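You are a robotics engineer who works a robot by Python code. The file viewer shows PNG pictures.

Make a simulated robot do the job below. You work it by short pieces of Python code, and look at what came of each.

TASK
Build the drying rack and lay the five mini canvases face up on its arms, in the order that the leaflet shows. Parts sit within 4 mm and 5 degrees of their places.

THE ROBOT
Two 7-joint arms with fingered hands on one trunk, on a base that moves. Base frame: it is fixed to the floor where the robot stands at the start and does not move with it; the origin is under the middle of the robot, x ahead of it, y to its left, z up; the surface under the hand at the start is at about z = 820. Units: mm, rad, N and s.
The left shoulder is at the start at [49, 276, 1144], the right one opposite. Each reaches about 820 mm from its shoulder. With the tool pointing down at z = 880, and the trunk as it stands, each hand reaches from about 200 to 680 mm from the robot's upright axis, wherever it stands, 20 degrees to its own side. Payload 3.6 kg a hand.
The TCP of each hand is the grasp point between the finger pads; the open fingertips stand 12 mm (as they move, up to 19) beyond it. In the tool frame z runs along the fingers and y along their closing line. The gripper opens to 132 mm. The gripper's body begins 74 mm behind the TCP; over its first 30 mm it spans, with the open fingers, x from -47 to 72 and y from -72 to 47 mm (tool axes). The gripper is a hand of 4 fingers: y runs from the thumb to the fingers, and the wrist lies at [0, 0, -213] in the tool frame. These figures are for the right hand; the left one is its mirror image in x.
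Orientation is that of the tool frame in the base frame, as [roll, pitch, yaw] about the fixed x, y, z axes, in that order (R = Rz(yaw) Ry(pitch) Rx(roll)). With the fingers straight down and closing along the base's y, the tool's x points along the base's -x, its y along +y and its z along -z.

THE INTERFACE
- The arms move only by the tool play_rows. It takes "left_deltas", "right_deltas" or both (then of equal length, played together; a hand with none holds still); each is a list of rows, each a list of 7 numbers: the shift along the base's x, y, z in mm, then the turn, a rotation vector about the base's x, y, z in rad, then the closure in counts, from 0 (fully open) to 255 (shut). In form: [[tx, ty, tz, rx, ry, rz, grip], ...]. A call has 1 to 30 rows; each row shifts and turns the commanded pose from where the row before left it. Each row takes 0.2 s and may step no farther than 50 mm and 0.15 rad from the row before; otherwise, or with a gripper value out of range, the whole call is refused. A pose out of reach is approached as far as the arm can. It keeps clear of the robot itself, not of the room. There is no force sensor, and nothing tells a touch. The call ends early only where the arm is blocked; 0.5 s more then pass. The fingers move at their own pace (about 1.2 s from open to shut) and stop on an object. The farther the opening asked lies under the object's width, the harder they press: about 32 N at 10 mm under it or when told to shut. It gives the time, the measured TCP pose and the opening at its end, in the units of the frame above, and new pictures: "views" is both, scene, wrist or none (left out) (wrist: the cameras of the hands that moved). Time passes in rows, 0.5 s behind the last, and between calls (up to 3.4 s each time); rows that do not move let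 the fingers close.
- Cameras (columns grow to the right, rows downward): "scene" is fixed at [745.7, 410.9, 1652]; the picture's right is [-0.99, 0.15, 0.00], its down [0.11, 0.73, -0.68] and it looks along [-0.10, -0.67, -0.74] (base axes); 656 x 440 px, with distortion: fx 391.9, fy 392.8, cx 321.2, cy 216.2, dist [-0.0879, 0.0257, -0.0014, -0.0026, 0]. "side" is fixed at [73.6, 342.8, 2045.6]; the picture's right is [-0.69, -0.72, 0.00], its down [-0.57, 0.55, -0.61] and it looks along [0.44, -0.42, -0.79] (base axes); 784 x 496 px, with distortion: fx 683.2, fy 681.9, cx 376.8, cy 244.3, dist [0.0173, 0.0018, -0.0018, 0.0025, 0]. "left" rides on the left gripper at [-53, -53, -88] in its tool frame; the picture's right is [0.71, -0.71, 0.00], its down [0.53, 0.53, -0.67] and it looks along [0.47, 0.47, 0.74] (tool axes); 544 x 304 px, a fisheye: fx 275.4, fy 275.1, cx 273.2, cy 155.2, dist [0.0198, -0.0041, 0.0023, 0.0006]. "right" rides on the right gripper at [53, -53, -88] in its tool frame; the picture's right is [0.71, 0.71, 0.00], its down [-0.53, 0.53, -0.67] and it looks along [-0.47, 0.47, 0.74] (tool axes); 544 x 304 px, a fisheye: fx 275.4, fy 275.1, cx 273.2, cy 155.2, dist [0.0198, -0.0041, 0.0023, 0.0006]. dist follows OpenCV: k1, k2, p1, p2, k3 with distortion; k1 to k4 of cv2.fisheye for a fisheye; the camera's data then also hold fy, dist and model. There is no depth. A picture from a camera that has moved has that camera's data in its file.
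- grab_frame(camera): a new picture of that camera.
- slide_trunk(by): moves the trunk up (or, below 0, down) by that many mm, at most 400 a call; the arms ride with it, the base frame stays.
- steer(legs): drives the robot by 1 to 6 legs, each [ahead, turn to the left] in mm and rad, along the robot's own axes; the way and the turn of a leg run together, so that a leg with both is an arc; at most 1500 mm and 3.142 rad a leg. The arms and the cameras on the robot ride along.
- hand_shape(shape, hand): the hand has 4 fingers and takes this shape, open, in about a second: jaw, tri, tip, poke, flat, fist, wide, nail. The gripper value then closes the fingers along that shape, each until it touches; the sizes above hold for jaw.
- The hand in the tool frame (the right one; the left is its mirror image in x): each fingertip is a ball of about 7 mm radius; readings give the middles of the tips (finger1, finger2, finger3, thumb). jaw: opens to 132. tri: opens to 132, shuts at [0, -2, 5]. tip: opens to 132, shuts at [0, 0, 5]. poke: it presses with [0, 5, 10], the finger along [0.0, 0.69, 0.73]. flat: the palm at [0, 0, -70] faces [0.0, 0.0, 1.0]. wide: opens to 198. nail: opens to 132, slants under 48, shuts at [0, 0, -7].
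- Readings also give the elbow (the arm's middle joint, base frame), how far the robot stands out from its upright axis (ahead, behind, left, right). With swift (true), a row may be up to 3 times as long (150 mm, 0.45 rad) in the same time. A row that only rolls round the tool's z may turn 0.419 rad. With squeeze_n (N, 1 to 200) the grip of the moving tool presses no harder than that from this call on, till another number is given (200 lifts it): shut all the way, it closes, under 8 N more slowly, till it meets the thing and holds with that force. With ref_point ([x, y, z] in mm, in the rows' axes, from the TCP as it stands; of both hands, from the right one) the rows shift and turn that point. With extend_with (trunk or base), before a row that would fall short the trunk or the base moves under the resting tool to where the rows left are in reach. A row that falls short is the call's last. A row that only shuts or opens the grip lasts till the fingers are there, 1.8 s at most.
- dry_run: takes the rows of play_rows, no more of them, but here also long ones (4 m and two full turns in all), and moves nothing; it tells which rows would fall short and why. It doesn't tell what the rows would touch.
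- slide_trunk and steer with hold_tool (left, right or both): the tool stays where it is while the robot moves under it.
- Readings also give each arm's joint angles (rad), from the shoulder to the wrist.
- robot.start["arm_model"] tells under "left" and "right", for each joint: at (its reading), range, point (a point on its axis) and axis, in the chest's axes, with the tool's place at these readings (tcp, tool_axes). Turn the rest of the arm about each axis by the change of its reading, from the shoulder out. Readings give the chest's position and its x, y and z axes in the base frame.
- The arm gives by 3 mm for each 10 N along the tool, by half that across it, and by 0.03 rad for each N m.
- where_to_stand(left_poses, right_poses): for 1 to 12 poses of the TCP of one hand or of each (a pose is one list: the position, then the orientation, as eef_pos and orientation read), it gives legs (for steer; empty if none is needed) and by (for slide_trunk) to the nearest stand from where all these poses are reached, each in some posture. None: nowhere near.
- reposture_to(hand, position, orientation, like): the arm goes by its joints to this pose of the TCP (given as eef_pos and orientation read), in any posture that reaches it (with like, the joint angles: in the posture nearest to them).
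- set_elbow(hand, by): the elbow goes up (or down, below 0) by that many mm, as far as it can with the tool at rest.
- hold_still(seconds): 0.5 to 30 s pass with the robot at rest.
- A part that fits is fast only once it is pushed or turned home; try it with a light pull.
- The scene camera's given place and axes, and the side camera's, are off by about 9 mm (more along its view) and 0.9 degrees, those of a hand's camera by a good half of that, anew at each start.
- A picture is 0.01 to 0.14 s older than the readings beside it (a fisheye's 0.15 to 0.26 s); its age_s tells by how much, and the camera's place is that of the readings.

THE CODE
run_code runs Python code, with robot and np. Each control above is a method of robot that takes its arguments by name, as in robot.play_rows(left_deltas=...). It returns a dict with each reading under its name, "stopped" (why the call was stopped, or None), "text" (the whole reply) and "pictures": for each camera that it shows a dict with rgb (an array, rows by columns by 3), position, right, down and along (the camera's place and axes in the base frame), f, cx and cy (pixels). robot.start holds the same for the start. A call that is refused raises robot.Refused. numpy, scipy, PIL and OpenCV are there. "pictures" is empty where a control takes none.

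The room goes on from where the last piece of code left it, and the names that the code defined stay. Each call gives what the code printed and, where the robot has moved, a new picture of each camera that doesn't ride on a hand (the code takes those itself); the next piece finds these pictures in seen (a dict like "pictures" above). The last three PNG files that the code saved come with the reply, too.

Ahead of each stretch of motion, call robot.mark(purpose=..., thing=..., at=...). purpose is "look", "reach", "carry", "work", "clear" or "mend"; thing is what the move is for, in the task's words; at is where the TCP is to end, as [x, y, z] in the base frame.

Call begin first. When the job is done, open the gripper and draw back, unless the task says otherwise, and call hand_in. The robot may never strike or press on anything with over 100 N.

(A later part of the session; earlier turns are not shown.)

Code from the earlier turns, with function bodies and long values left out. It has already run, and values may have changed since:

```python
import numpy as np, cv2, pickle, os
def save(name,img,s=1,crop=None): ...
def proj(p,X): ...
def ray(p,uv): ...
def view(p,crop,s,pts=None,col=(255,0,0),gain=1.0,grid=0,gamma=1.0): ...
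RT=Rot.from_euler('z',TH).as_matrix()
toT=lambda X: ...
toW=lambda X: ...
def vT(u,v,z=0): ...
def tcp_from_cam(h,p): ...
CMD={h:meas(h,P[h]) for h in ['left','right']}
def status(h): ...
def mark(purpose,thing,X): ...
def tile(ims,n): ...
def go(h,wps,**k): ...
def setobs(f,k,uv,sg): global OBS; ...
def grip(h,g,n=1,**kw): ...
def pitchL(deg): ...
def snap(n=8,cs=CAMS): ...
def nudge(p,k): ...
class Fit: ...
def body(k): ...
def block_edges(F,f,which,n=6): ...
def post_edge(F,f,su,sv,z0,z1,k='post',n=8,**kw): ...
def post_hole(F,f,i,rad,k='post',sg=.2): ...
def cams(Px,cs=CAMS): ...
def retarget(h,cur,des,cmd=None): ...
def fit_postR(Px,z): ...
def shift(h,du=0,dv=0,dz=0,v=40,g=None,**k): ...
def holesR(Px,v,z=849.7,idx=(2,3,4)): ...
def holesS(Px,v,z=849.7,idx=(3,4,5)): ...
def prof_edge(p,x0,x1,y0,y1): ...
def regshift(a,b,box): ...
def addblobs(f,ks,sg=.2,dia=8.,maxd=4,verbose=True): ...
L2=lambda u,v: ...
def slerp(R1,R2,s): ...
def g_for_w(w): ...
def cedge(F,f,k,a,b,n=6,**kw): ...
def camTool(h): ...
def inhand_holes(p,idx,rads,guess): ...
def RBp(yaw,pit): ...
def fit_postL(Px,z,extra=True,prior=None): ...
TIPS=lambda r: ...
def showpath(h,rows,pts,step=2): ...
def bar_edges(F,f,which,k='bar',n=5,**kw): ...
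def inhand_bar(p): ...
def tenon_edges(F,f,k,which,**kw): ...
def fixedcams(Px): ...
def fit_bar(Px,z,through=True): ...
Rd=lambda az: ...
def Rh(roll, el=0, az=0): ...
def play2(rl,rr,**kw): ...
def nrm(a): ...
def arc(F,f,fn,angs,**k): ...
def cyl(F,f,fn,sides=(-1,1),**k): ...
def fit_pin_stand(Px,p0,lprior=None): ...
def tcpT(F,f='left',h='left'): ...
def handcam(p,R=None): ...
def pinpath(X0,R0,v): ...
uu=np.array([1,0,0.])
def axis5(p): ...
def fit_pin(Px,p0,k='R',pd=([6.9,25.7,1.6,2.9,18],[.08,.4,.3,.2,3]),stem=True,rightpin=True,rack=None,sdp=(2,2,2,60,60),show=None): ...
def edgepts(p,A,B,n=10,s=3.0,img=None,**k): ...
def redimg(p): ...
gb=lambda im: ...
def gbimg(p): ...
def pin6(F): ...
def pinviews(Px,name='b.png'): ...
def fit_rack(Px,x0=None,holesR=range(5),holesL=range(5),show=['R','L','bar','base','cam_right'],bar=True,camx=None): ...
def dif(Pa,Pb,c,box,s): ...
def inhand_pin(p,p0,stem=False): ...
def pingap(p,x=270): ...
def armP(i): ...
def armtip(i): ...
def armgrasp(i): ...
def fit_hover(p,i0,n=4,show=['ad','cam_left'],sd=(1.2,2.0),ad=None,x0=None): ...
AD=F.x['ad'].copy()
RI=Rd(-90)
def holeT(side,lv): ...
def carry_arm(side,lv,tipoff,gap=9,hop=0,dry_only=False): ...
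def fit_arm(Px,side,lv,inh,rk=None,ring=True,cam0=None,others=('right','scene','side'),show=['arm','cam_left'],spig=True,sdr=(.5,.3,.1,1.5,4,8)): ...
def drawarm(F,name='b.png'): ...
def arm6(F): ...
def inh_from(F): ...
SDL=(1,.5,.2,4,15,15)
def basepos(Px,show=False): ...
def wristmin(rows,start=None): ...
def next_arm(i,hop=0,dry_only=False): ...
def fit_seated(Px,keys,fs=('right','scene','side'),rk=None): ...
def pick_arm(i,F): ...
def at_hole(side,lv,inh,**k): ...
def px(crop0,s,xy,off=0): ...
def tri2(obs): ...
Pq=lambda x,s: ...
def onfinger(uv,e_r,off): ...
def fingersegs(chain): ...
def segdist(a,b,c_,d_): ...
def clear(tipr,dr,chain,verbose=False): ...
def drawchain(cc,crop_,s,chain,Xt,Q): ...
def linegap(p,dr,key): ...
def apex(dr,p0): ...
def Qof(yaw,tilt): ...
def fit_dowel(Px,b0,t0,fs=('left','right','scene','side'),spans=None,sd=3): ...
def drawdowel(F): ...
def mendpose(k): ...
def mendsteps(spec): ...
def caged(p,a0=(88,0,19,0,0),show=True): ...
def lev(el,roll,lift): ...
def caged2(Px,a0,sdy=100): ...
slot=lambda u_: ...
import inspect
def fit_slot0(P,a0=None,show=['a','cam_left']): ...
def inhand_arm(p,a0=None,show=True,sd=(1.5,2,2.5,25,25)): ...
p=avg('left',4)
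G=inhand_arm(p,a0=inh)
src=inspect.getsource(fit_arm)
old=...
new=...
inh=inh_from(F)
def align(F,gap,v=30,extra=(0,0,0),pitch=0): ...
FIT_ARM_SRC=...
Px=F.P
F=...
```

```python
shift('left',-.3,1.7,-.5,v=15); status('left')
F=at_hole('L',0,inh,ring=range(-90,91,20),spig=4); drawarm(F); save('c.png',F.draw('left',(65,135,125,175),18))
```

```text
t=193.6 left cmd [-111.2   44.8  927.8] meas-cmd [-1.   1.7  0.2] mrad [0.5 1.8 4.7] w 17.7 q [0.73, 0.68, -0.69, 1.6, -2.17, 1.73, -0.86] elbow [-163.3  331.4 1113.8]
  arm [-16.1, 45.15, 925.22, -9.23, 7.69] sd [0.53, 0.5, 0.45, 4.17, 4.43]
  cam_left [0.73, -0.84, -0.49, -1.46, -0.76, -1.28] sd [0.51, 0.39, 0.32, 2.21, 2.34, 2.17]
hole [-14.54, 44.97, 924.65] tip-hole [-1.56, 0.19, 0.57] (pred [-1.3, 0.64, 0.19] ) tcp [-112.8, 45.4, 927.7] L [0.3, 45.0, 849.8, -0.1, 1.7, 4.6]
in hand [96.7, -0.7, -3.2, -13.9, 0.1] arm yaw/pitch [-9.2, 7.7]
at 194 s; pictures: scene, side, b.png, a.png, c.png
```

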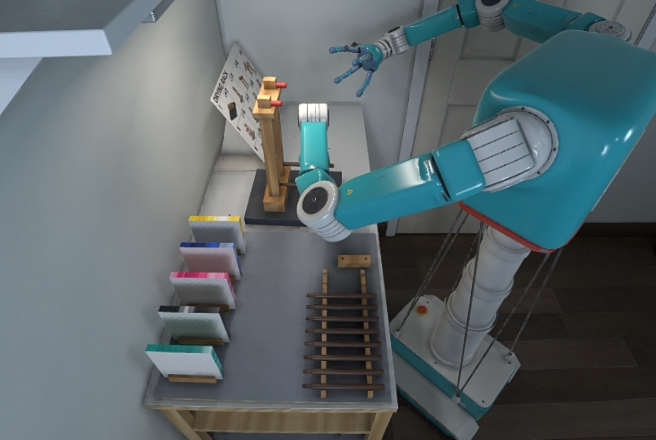

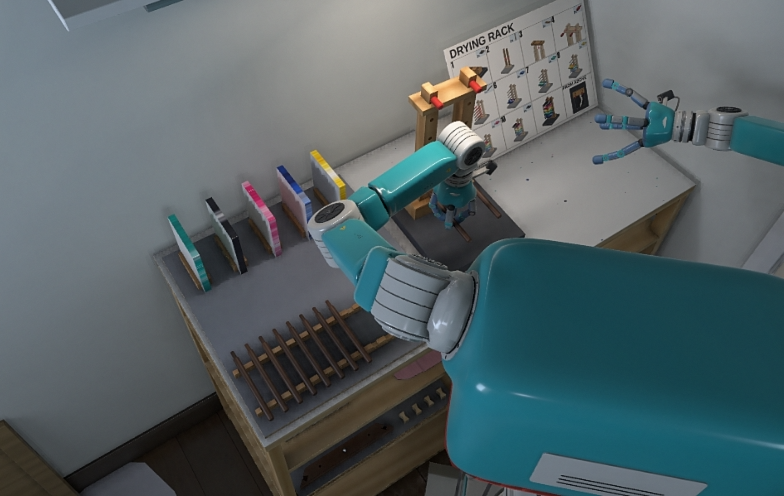

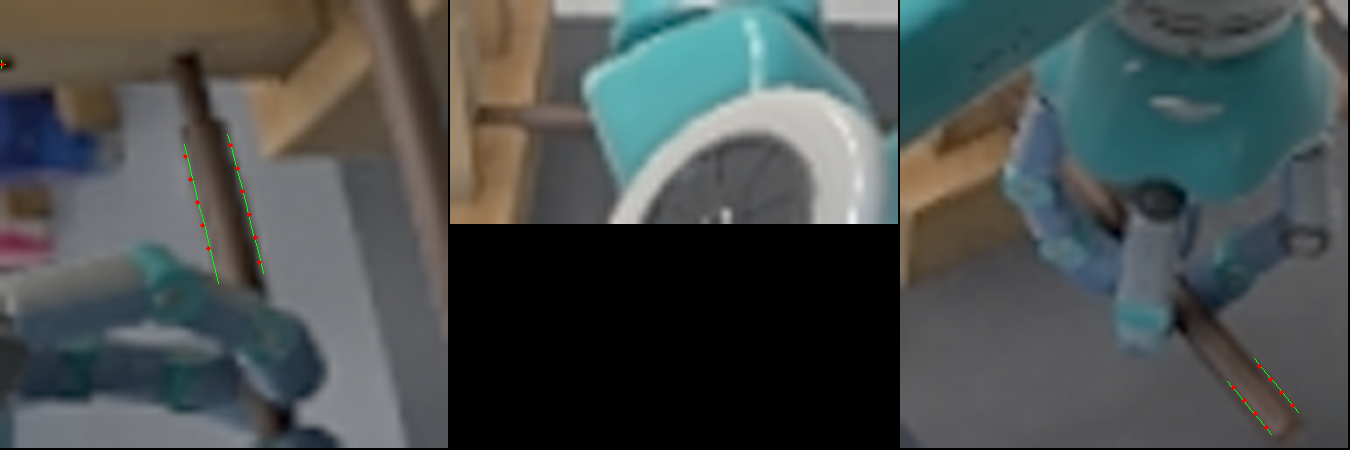

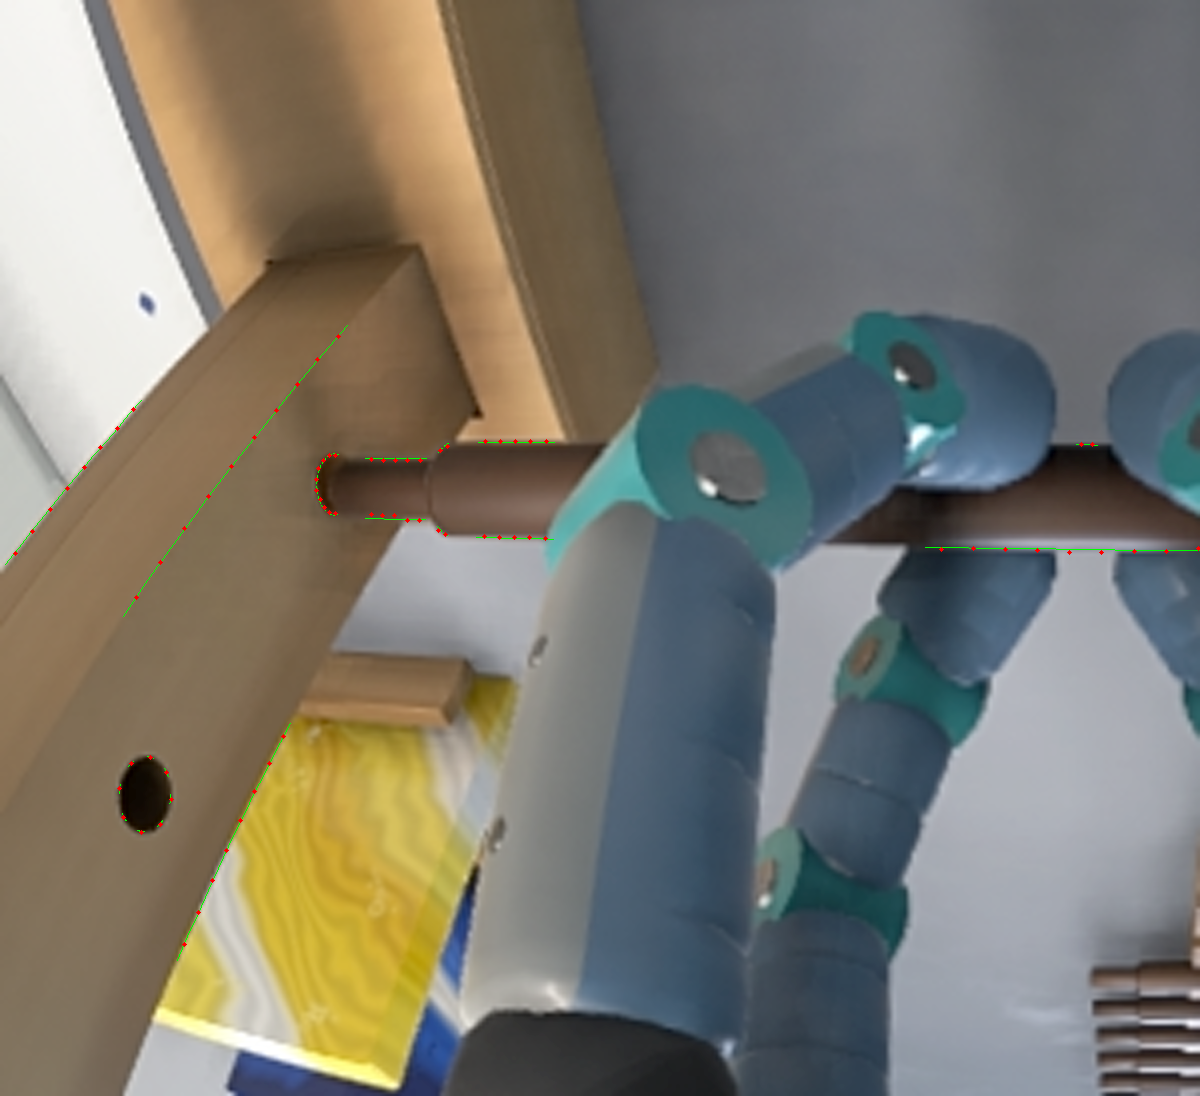

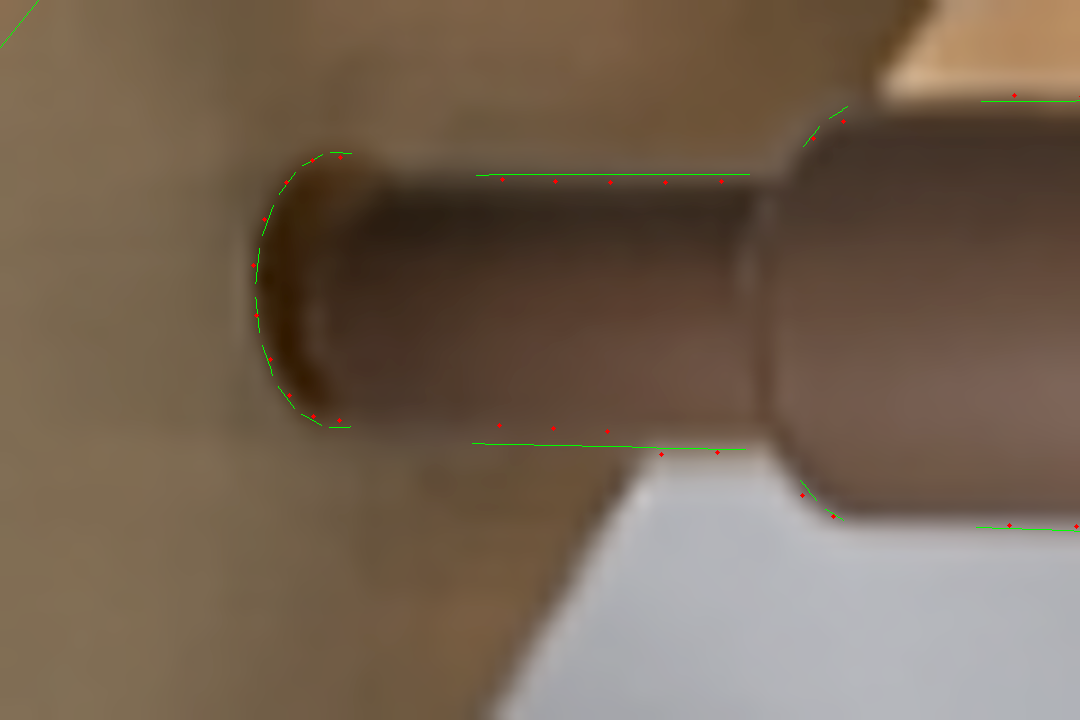

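```python
mark('work','the second arm',CMD['left'][0]+vT(27,0,0))
shift('left',7,-.2,-.3,v=20); status('left')
RKt={k:np.array(F.x[k]) for k in 'LR'}
F=at_hole('L',0,inh,ring=False,spig=False,sdr=SDL); drawarm(F)
```

```text
t=194.9 left cmd [-104.2   44.6  927.5] meas-cmd [-4.4  0.6 -1.5] mrad [0.1 5.3 3.3] w 17.3 q [0.73, 0.68, -0.69, 1.57, -2.16, 1.72, -0.88] elbow [-162.8  329.1 1116.7]
  arm [-13.62, 46.02, 924.34, 7.81, 14.73] sd [0.71, 0.61, 0.48, 4.42, 4.57]
  cam_left [1.25, -0.07, -0.43, -0.58, 1.87, -1.0] sd [0.66, 0.44, 0.39, 2.49, 2.48, 2.35]
hole [-12.99, 44.78, 924.88] tip-hole [-0.62, 1.24, -0.54] (pred [0.39, 0.45, -2.35] ) tcp [-109.5, 44.8, 926.1] L [0.7, 44.9, 849.8, 0.2, 17.2, 5.4]
in hand [95.8, 0.8, -1.8, 3.4, 13.6] arm yaw/pitch [7.8, 14.7]
at 195 s; pictures: scene, side, b.png, a.png
```

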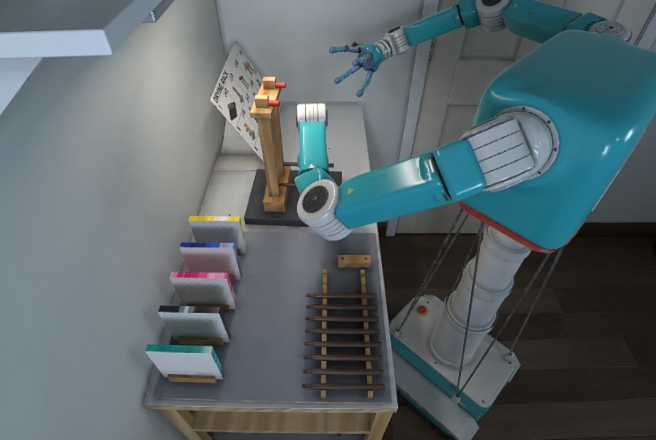

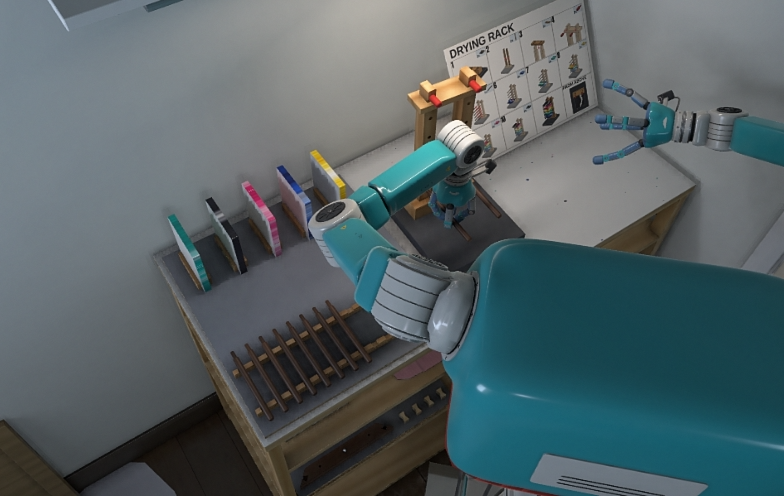

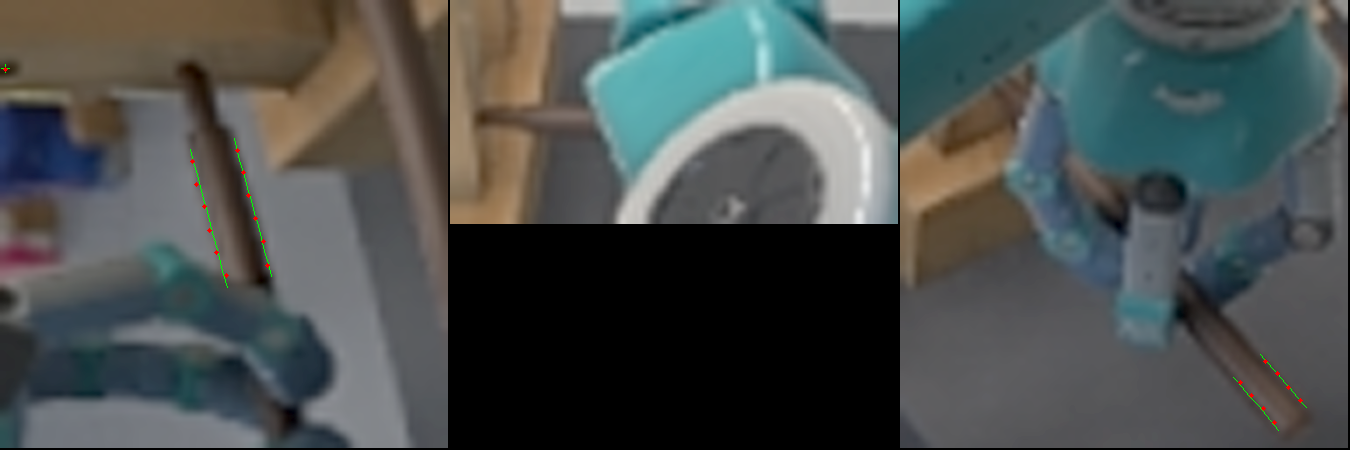

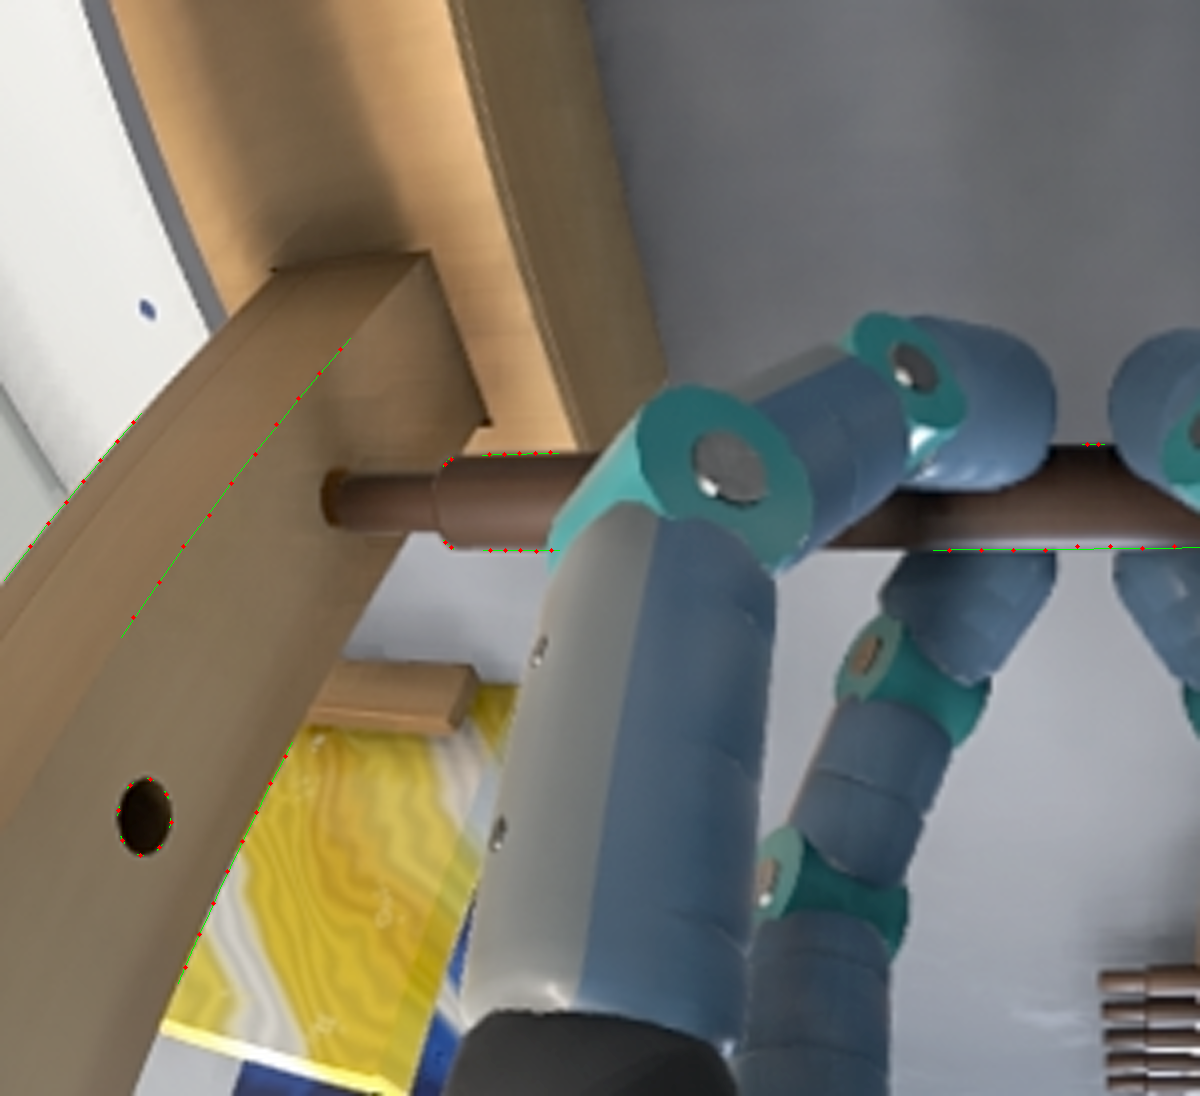

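```python
Pc=F.P
def rim(Px,side,lv,inh,rk,touch=True):
    """tip against the post face: offset from the hole out of the left camera"""
    F=fit_arm(Px,side,lv,inh,rk=rk,ring=range(-80,81,16),spig=True,sdr=SDL,show=[]); return F
rk={k:np.array(F.x[k]) for k in 'LR'}
F2=rim(Pc,'L',0,inh_from(F),rk)
c=F2.cam('left'); cp=toT(c['position']); r=nrm(F2.tip-cp); t=-F2.d[0]/r[0]; print('ray',r,'tip on face offset',F2.d+r*t)
save('c.png',tile([F2.draw('left',(65,135,125,175),14),view(Pc['left'],(65,135,125,175),14,gamma=.6)],2))
u_,v_=proj(F2.cam('right'),toW(F2.tip))[0].astype(int); save('b.png',view(Pc['right'],(u_-15,v_-15,u_+15,v_+15),20,gamma=.6))
```

```text
hole [-12.86, 44.76, 924.96] tip-hole [-0.35, 1.53, -0.61] (pred [-0.3, 1.69, -0.61] ) tcp [-109.1, 45.0, 926.0] L [0.6, 44.7, 849.9, -2.0, 20.3, 7.0]
ray [ 0.6  0.5 -0.6] tip on face offset [ 0.   1.8 -0.9]
at 195 s; pictures: c.png, b.png
```

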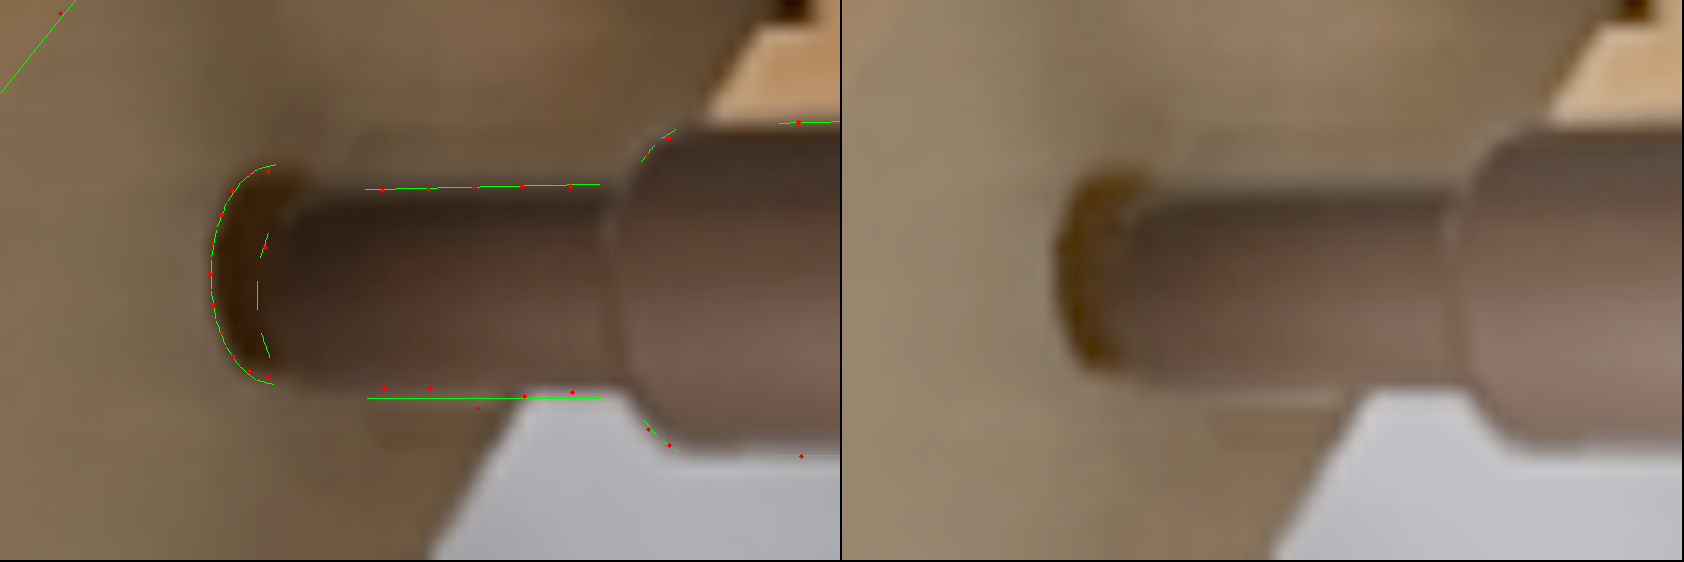

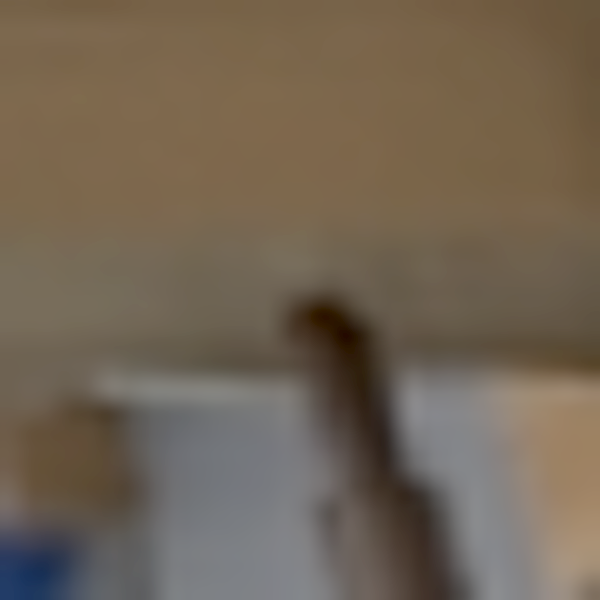

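```python
X,R=tcpT(F2); Q=RT.T@R@RI.T@RT; tipc=F2.tip+r*t; print('contact in-hand tip',(Q.T@(tipc-X)).round(2))
AD0=AD.copy()
for sc in (1,1.006,1.012,1.018):
    AD=AD0*sc; print(sc); Gc=inhand_arm(Pc['left'],a0=[96,1,-2,0,10],sd=(3,3,3,40,40)); Gp=inhand_arm(p,a0=[97,0,-3.5,0,0],sd=(3,3,3,40,40)); print(Gp.x['ad'].round(2))
AD=AD0.copy()
```

```text
contact in-hand tip [96.2  1.2 -2.3]
1
  arm [95.51, 0.33, -1.31, -1.81, 19.49] sd [0.54, 0.65, 0.74, 7.46, 8.53]
  arm [97.02, -0.23, -3.65, -7.54, -5.67] sd [0.53, 0.5, 0.57, 6.89, 7.8]
[  5.8   3.9 167.   18.2]
1.006
  arm [95.58, 0.4, -1.38, -1.02, 18.69] sd [0.54, 0.65, 0.74, 7.48, 8.54]
  arm [97.06, -0.19, -3.7, -7.12, -6.12] sd [0.54, 0.51, 0.58, 7.0, 7.92]
[  5.8   3.9 168.   18.3]
1.012
  arm [95.68, 0.5, -1.48, 0.04, 17.52] sd [0.54, 0.66, 0.74, 7.55, 8.62]
  arm [97.09, -0.15, -3.74, -6.91, -6.33] sd [0.55, 0.51, 0.59, 7.14, 8.08]
[  5.9   3.9 169.   18.4]
1.018
  arm [95.79, 0.62, -1.61, 1.4, 16.03] sd [0.55, 0.66, 0.75, 7.67, 8.73]
  arm [97.11, -0.12, -3.78, -6.77, -6.45] sd [0.56, 0.53, 0.61, 7.34, 8.3]
[  5.9   3.9 170.   18.5]
at 195 s; pictures: none, as the robot has not moved
```

```python
INB=np.array([.8,.8,-.95,8,-8])  # depth bias of the in-hand fit, from the contact
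shift('left',-3,-2.2,1.9,v=10); status('left')
rk={k:np.array(F2.x[k]) for k in 'LR'}
Pc=snap(8); F2=rim(Pc,'L',0,inh_from(F2),rk); print(inh_from(F2).round(1))
save('c.png',tile([F2.draw('left',(65,135,125,175),14),view(Pc['left'],(65,135,125,175),14,gamma=.6)],2))
```

```text
t=196.0 left cmd [-107.2   42.4  929.4] meas-cmd [-1.4  0.7 -1.2] mrad [4.1 1.7 5.4] w 17.6 q [0.74, 0.68, -0.7, 1.58, -2.17, 1.72, -0.87] elbow [-158.4  327.5 1116.7]
hole [-13.02, 44.52, 925.02] tip-hole [-0.09, 0.08, 0.7] (pred [-0.5, 0.8, 0.65] ) tcp [-109.4, 43.7, 926.8] L [0.4, 44.4, 849.9, -2.3, 20.5, 7.2]
[96.2  0.3 -1.8  5.6  6. ]
at 196 s; pictures: scene, side, c.png
```

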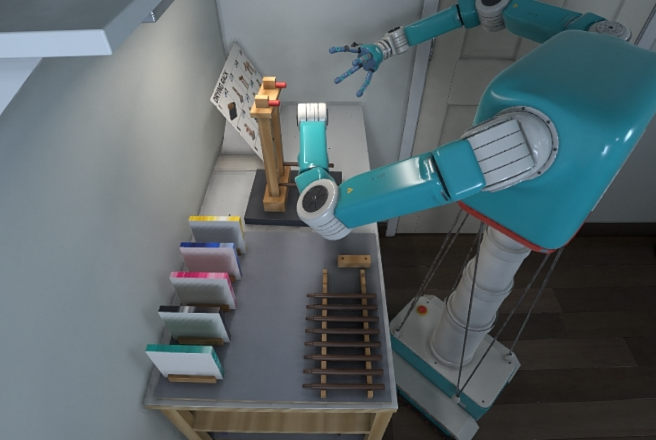

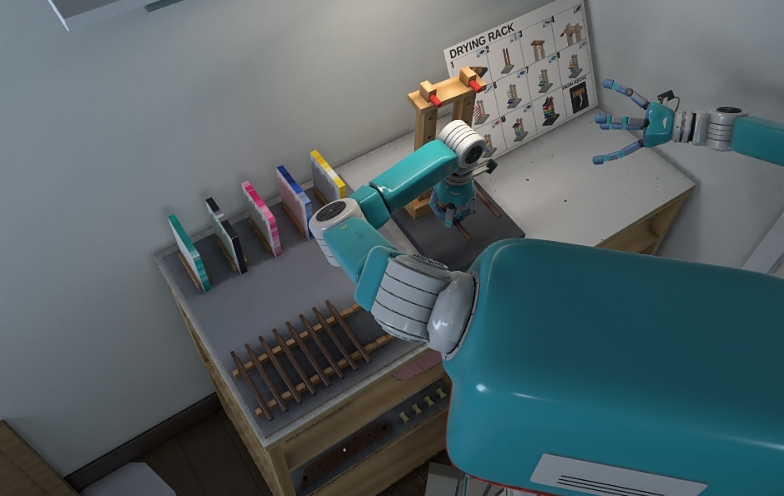

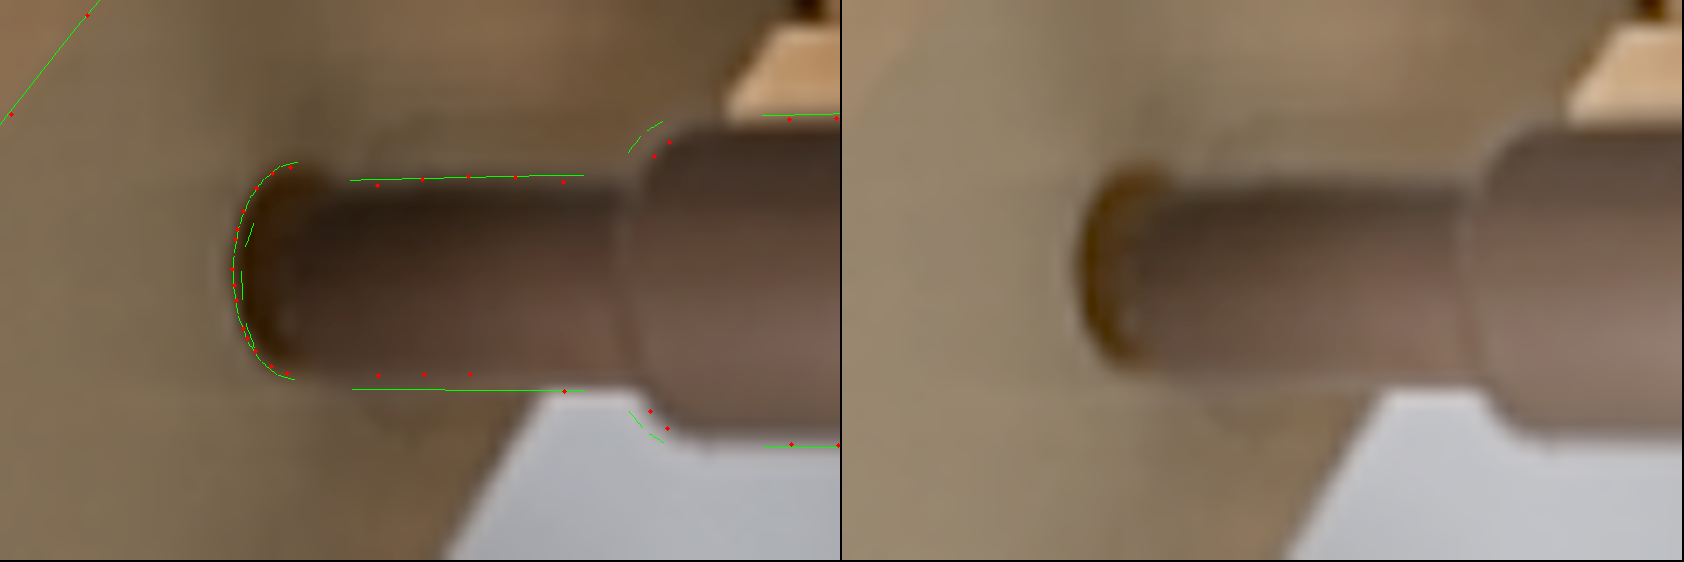

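```python
L=[]
for k,v in list(globals().items()):
    Pv=None
    if isinstance(v,dict) and 'left' in v and isinstance(v['left'],dict) and 'rgb' in v['left']: Pv=v
    elif isinstance(v,Fit) and hasattr(v,'P') and isinstance(v.P,dict): Pv=v.P
    if Pv is not None:
        try:
            X=toT(tcp_from_cam('left',Pv['left'])[0])
            if abs(X[2]-928)<8 and abs(X[1])<55: L.append((k,X.round(1),Pv)); print(k,X.round(1))
        except Exception as e: pass
save('c.png',tile([view(q['left'],(50,130,130,175),7,gamma=.6) for k,x,q in L],3))
```

```text
P [-106.3  -46.5  925.7]
Px [-109.9   44.9  928.1]
F [-108.    45.1  925.7]
P53 [-129.4  -45.4  926.9]
P54 [-122.4  -47.5  926.6]
P55 [-114.2  -46.3  925.8]
P56 [-106.3  -46.5  925.7]
P57 [-100.1  -46.   926.4]
P58 [-102.6  -45.1  926. ]
P60 [-129.    44.   928.2]
P61 [-129.    44.   928.2]
Pc [-108.6   42.5  927.7]
at 196 s; pictures: c.png
```

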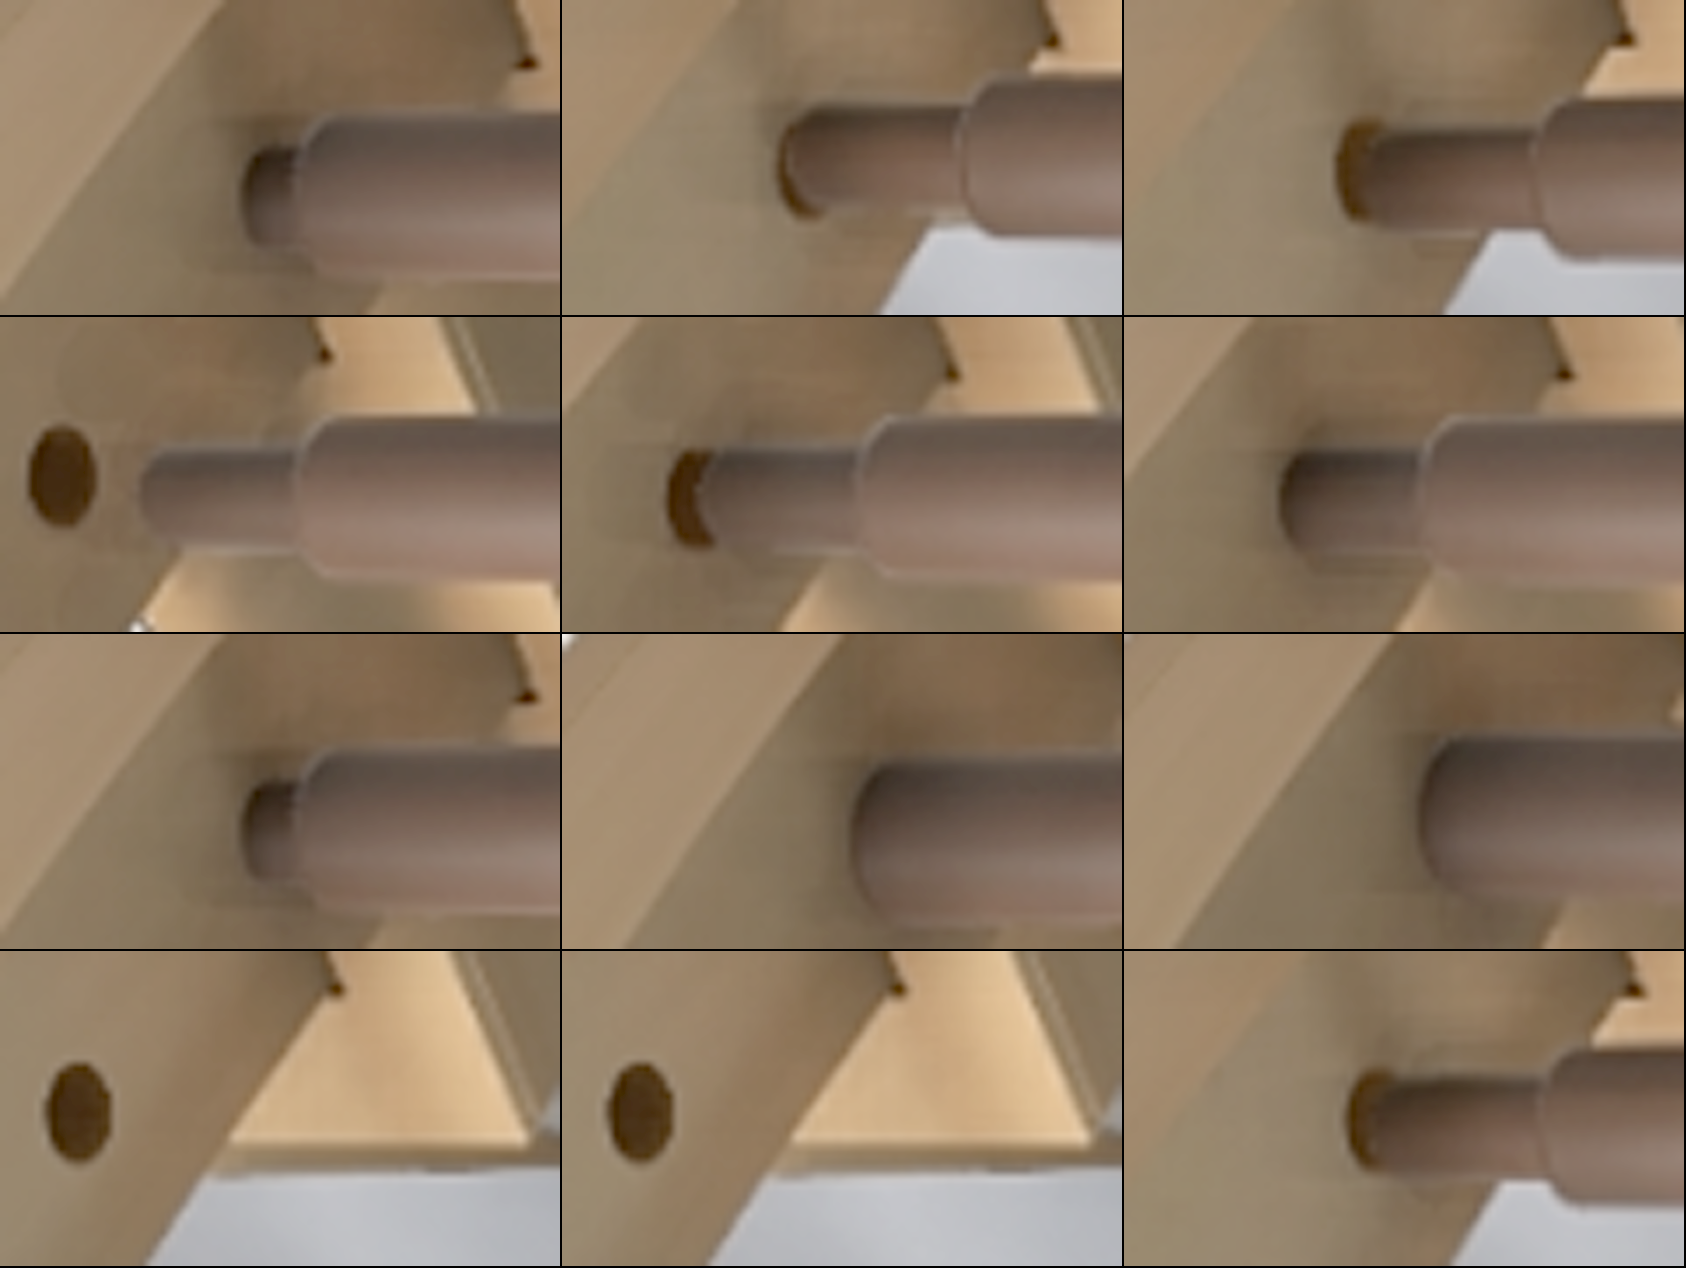

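```python
mark('mend','the second arm',CMD['left'][0]+vT(-5,0,0))
shift('left',-5,.5,-.3,v=20); status('left')
Pc=snap(8); Gc=inhand_arm(Pc['left'],a0=[96,0,-3,0,0],sd=(3,3,3,40,40))
for oth in [(),('right',),('sideB',),('right','sideB')]:
    print(oth); F=fit_arm(Pc,'L',0,Gc.x['arm'],ring=range(-80,81,16),others=oth,show=[]); print(inh_from(F).round(1))
F.P=Pc; drawarm(F); save('c.png',tile([F.draw('left',(65,135,125,175),14),view(Pc['left'],(65,135,125,175),14,gamma=.6)],2))
```

```text
t=197.0 left cmd [-112.2   42.9  929.1] meas-cmd [-1.1  0.3  0.2] mrad [ 0.5 -2.9  4.4] w 17.5 q [0.74, 0.68, -0.7, 1.6, -2.17, 1.73, -0.86] elbow [-160.5  327.1 1116.3]
  arm [95.5, -1.63, -1.45, -21.75, 17.29] sd [0.53, 0.51, 0.59, 6.59, 7.52]
()
hole [-14.81, 44.91, 924.64] tip-hole [-3.47, -2.44, 4.09] (pred [-3.37, -2.32, 3.98] ) tcp [-113.7, 44.0, 929.0] L [0.1, 45.0, 849.8, 0.0, 1.0, 4.1]
[ 95.4  -1.8  -1.3 -23.2  18.9]
('right',)
hole [-14.77, 44.79, 924.63] tip-hole [-3.35, -2.3, 3.92] (pred [-3.41, -2.2, 3.99] ) tcp [-113.6, 43.8, 928.9] L [0.2, 44.9, 849.8, 0.1, 0.9, 4.9]
[ 95.5  -1.6  -1.5 -22.1  17.8]
('sideB',)
hole [-14.86, 44.81, 924.65] tip-hole [-3.23, -2.24, 3.85] (pred [-3.33, -2.23, 3.97] ) tcp [-113.8, 43.7, 929.1] L [0.1, 44.9, 849.8, 0.1, 1.0, 5.0]
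[ 95.7  -1.5  -1.6 -19.7  14.9]
('right', 'sideB')
hole [-14.83, 44.65, 924.65] tip-hole [-3.07, -2.1, 3.66] (pred [-3.36, -2.06, 3.97] ) tcp [-113.8, 43.4, 929.1] L [0.1, 44.8, 849.8, 0.2, 1.1, 6.6]
[ 95.8  -1.4  -1.8 -17.6  12.5]
at 197 s; pictures: scene, side, b.png, a.png, c.png
```

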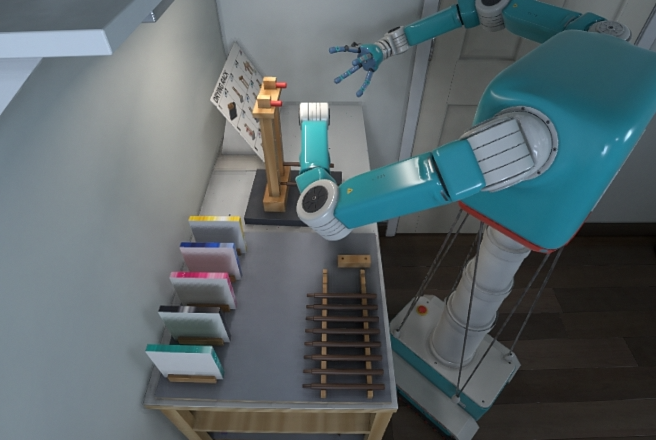

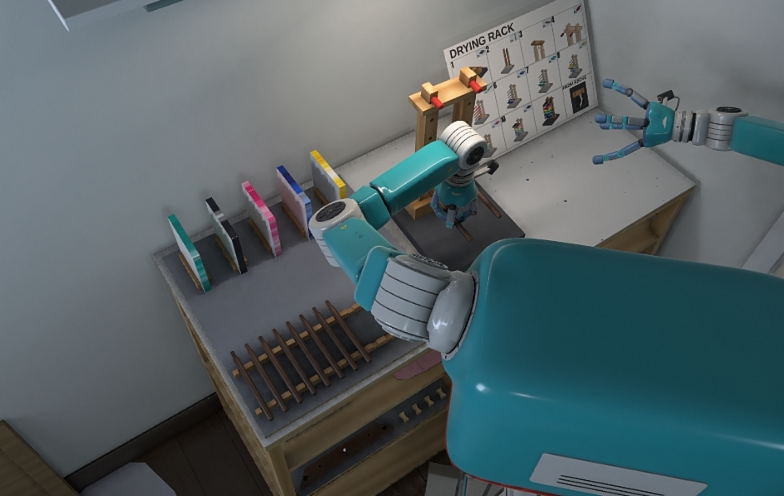

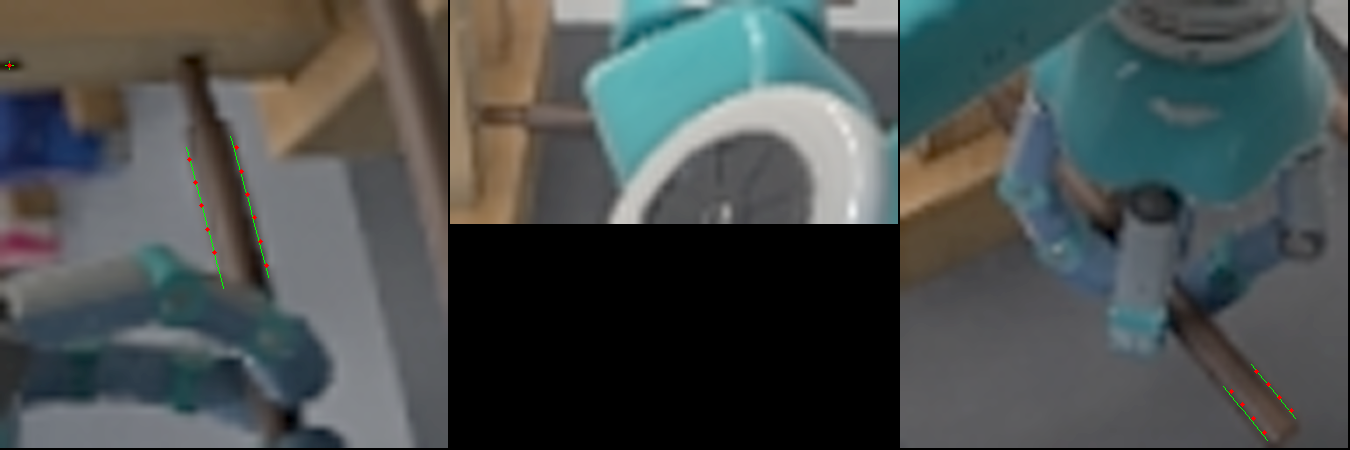

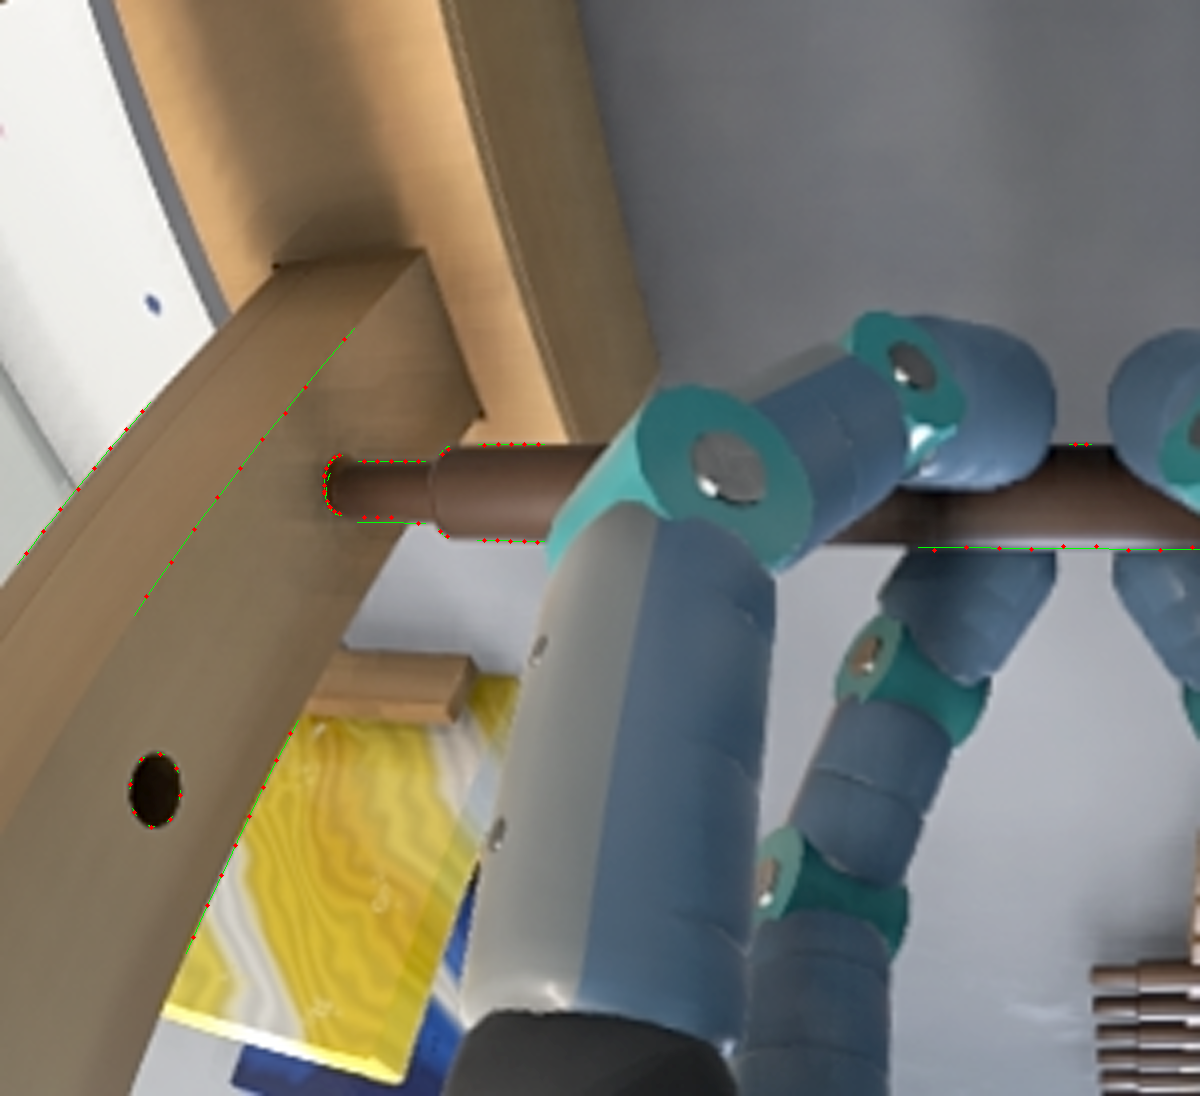

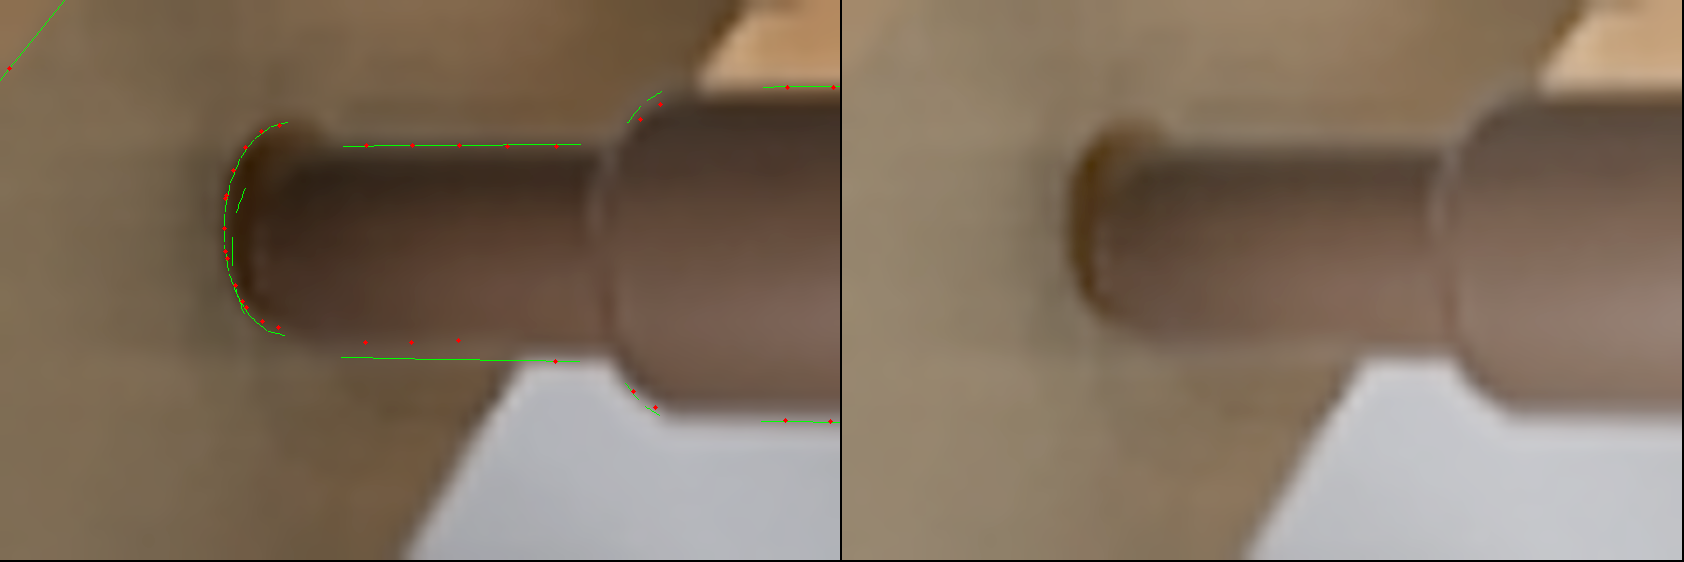

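```python
def shoulder_shift(pa,pb,sh):
    """image shift of the held arm between two left pictures, from the spigot's shoulder (sh: its pixel)"""
    def feat(p):
        g=p['rgb'].astype(np.float32); return g
    x,y=int(round(sh[0])),int(round(sh[1])); A=feat(pa); B=feat(pb); best=None
    def cost(d):
        a=cv2.getRectSubPix(A,(17,13),(x-4,y)); b=cv2.getRectSubPix(B,(17,13),(x-4+d[0],y+d[1])); a=a-a.mean(); b=b-b.mean(); return 1-(a*b).sum()/np.sqrt((a*a).sum()*(b*b).sum())
    from scipy.optimize import minimize
    g=[(cost((i,j)),i,j) for i in np.arange(-6,6.1,.5) for j in np.arange(-6,6.1,.5)]; c,i,j=min(g)
    o=minimize(cost,[i,j],method='Nelder-Mead',options={'initial_simplex':[[i,j],[i+.3,j],[i,j+.3]],'xatol':.02}); return o.x,o.fun
def fit_cam(Px,side,lv,rk=None,ring=range(-70,71,14),sdr=(.5,.3,.1,1.5,4,8)):
    s=FIT_ARM_SRC; s=s[:s.index("    X,R=tcpT(F)")].replace('def fit_arm(','def _fc(')+"    F.solve(searches=(1.5,),show=[]); F.H=hole(F.x); return F\n"; exec(s,globals())
    return _fc(Px,side,lv,None,rk=rk,ring=ring,sdr=sdr)
Gclean=inhand_arm(p,a0=[97,0,-3.5,0,0]); cI=Gclean.cam('left'); a=Gclean.x['arm']
TIPPX=proj(cI,toW(a[:3]))[0]; SHPX=proj(cI,toW(a[:3]-18.3*axis5(a)))[0]; print(TIPPX,SHPX)
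def tip_off(Px,side,lv,d,pref,tippx,shpx,**k):
    F=fit_cam(Px,side,lv,**k); dsh,cst=shoulder_shift(pref,Px['left'],shpx); uv=tippx+dsh*[.85,1.15]
    c=F.cam('left'); cp=toT(c['position']); r=RT.T@np.ravel(ray(c,uv)); X,R=tcpT(F); ax=RT.T@R@RI.T@RT@uu
    t=(d-(cp-X)@ax)/(r@ax); F.tip=cp+t*r; F.d=F.tip-F.H; F.ray=r; F.face=F.d-r*F.d[0]/r[0]; F.uv=uv
    print('shift',dsh.round(2),round(cst,3),'hole',F.H.round(2).tolist(),'tcp',X.round(2).tolist(),'tip-hole',F.d.round(2).tolist(),'if touching',F.face.round(2).tolist(),side,F.x[side][3:].round(1).tolist()); return F
Fq=tip_off(Pc,'L',0,97.5,p,TIPPX,SHPX)
Fq=tip_off(Px,'L',0,97.8,p,TIPPX,SHPX)
```

```text
arm [97.03, -0.23, -3.65, -7.49, -5.73] sd [0.48, 0.45, 0.52, 6.19, 7.0]
[ 85.4 151.8] [112.9 152.1]
shift [0.9 0.6] 0.006 hole [-14.82, 44.91, 924.64] tcp [-113.68, 43.98, 929.02] tip-hole [-1.32, 0.23, 1.08] if touching [0.0, 1.32, -0.14] L [0.0, 1.1, 4.1]
shift [ 0.1 -0. ] 0.003 hole [-14.38, 45.05, 924.66] tcp [-112.65, 43.73, 927.75] tip-hole [-0.45, -0.72, -0.73] if touching [0.0, -0.35, -1.14] L [-0.4, 2.1, 2.9]
at 197 s; pictures: none, as the robot has not moved
```

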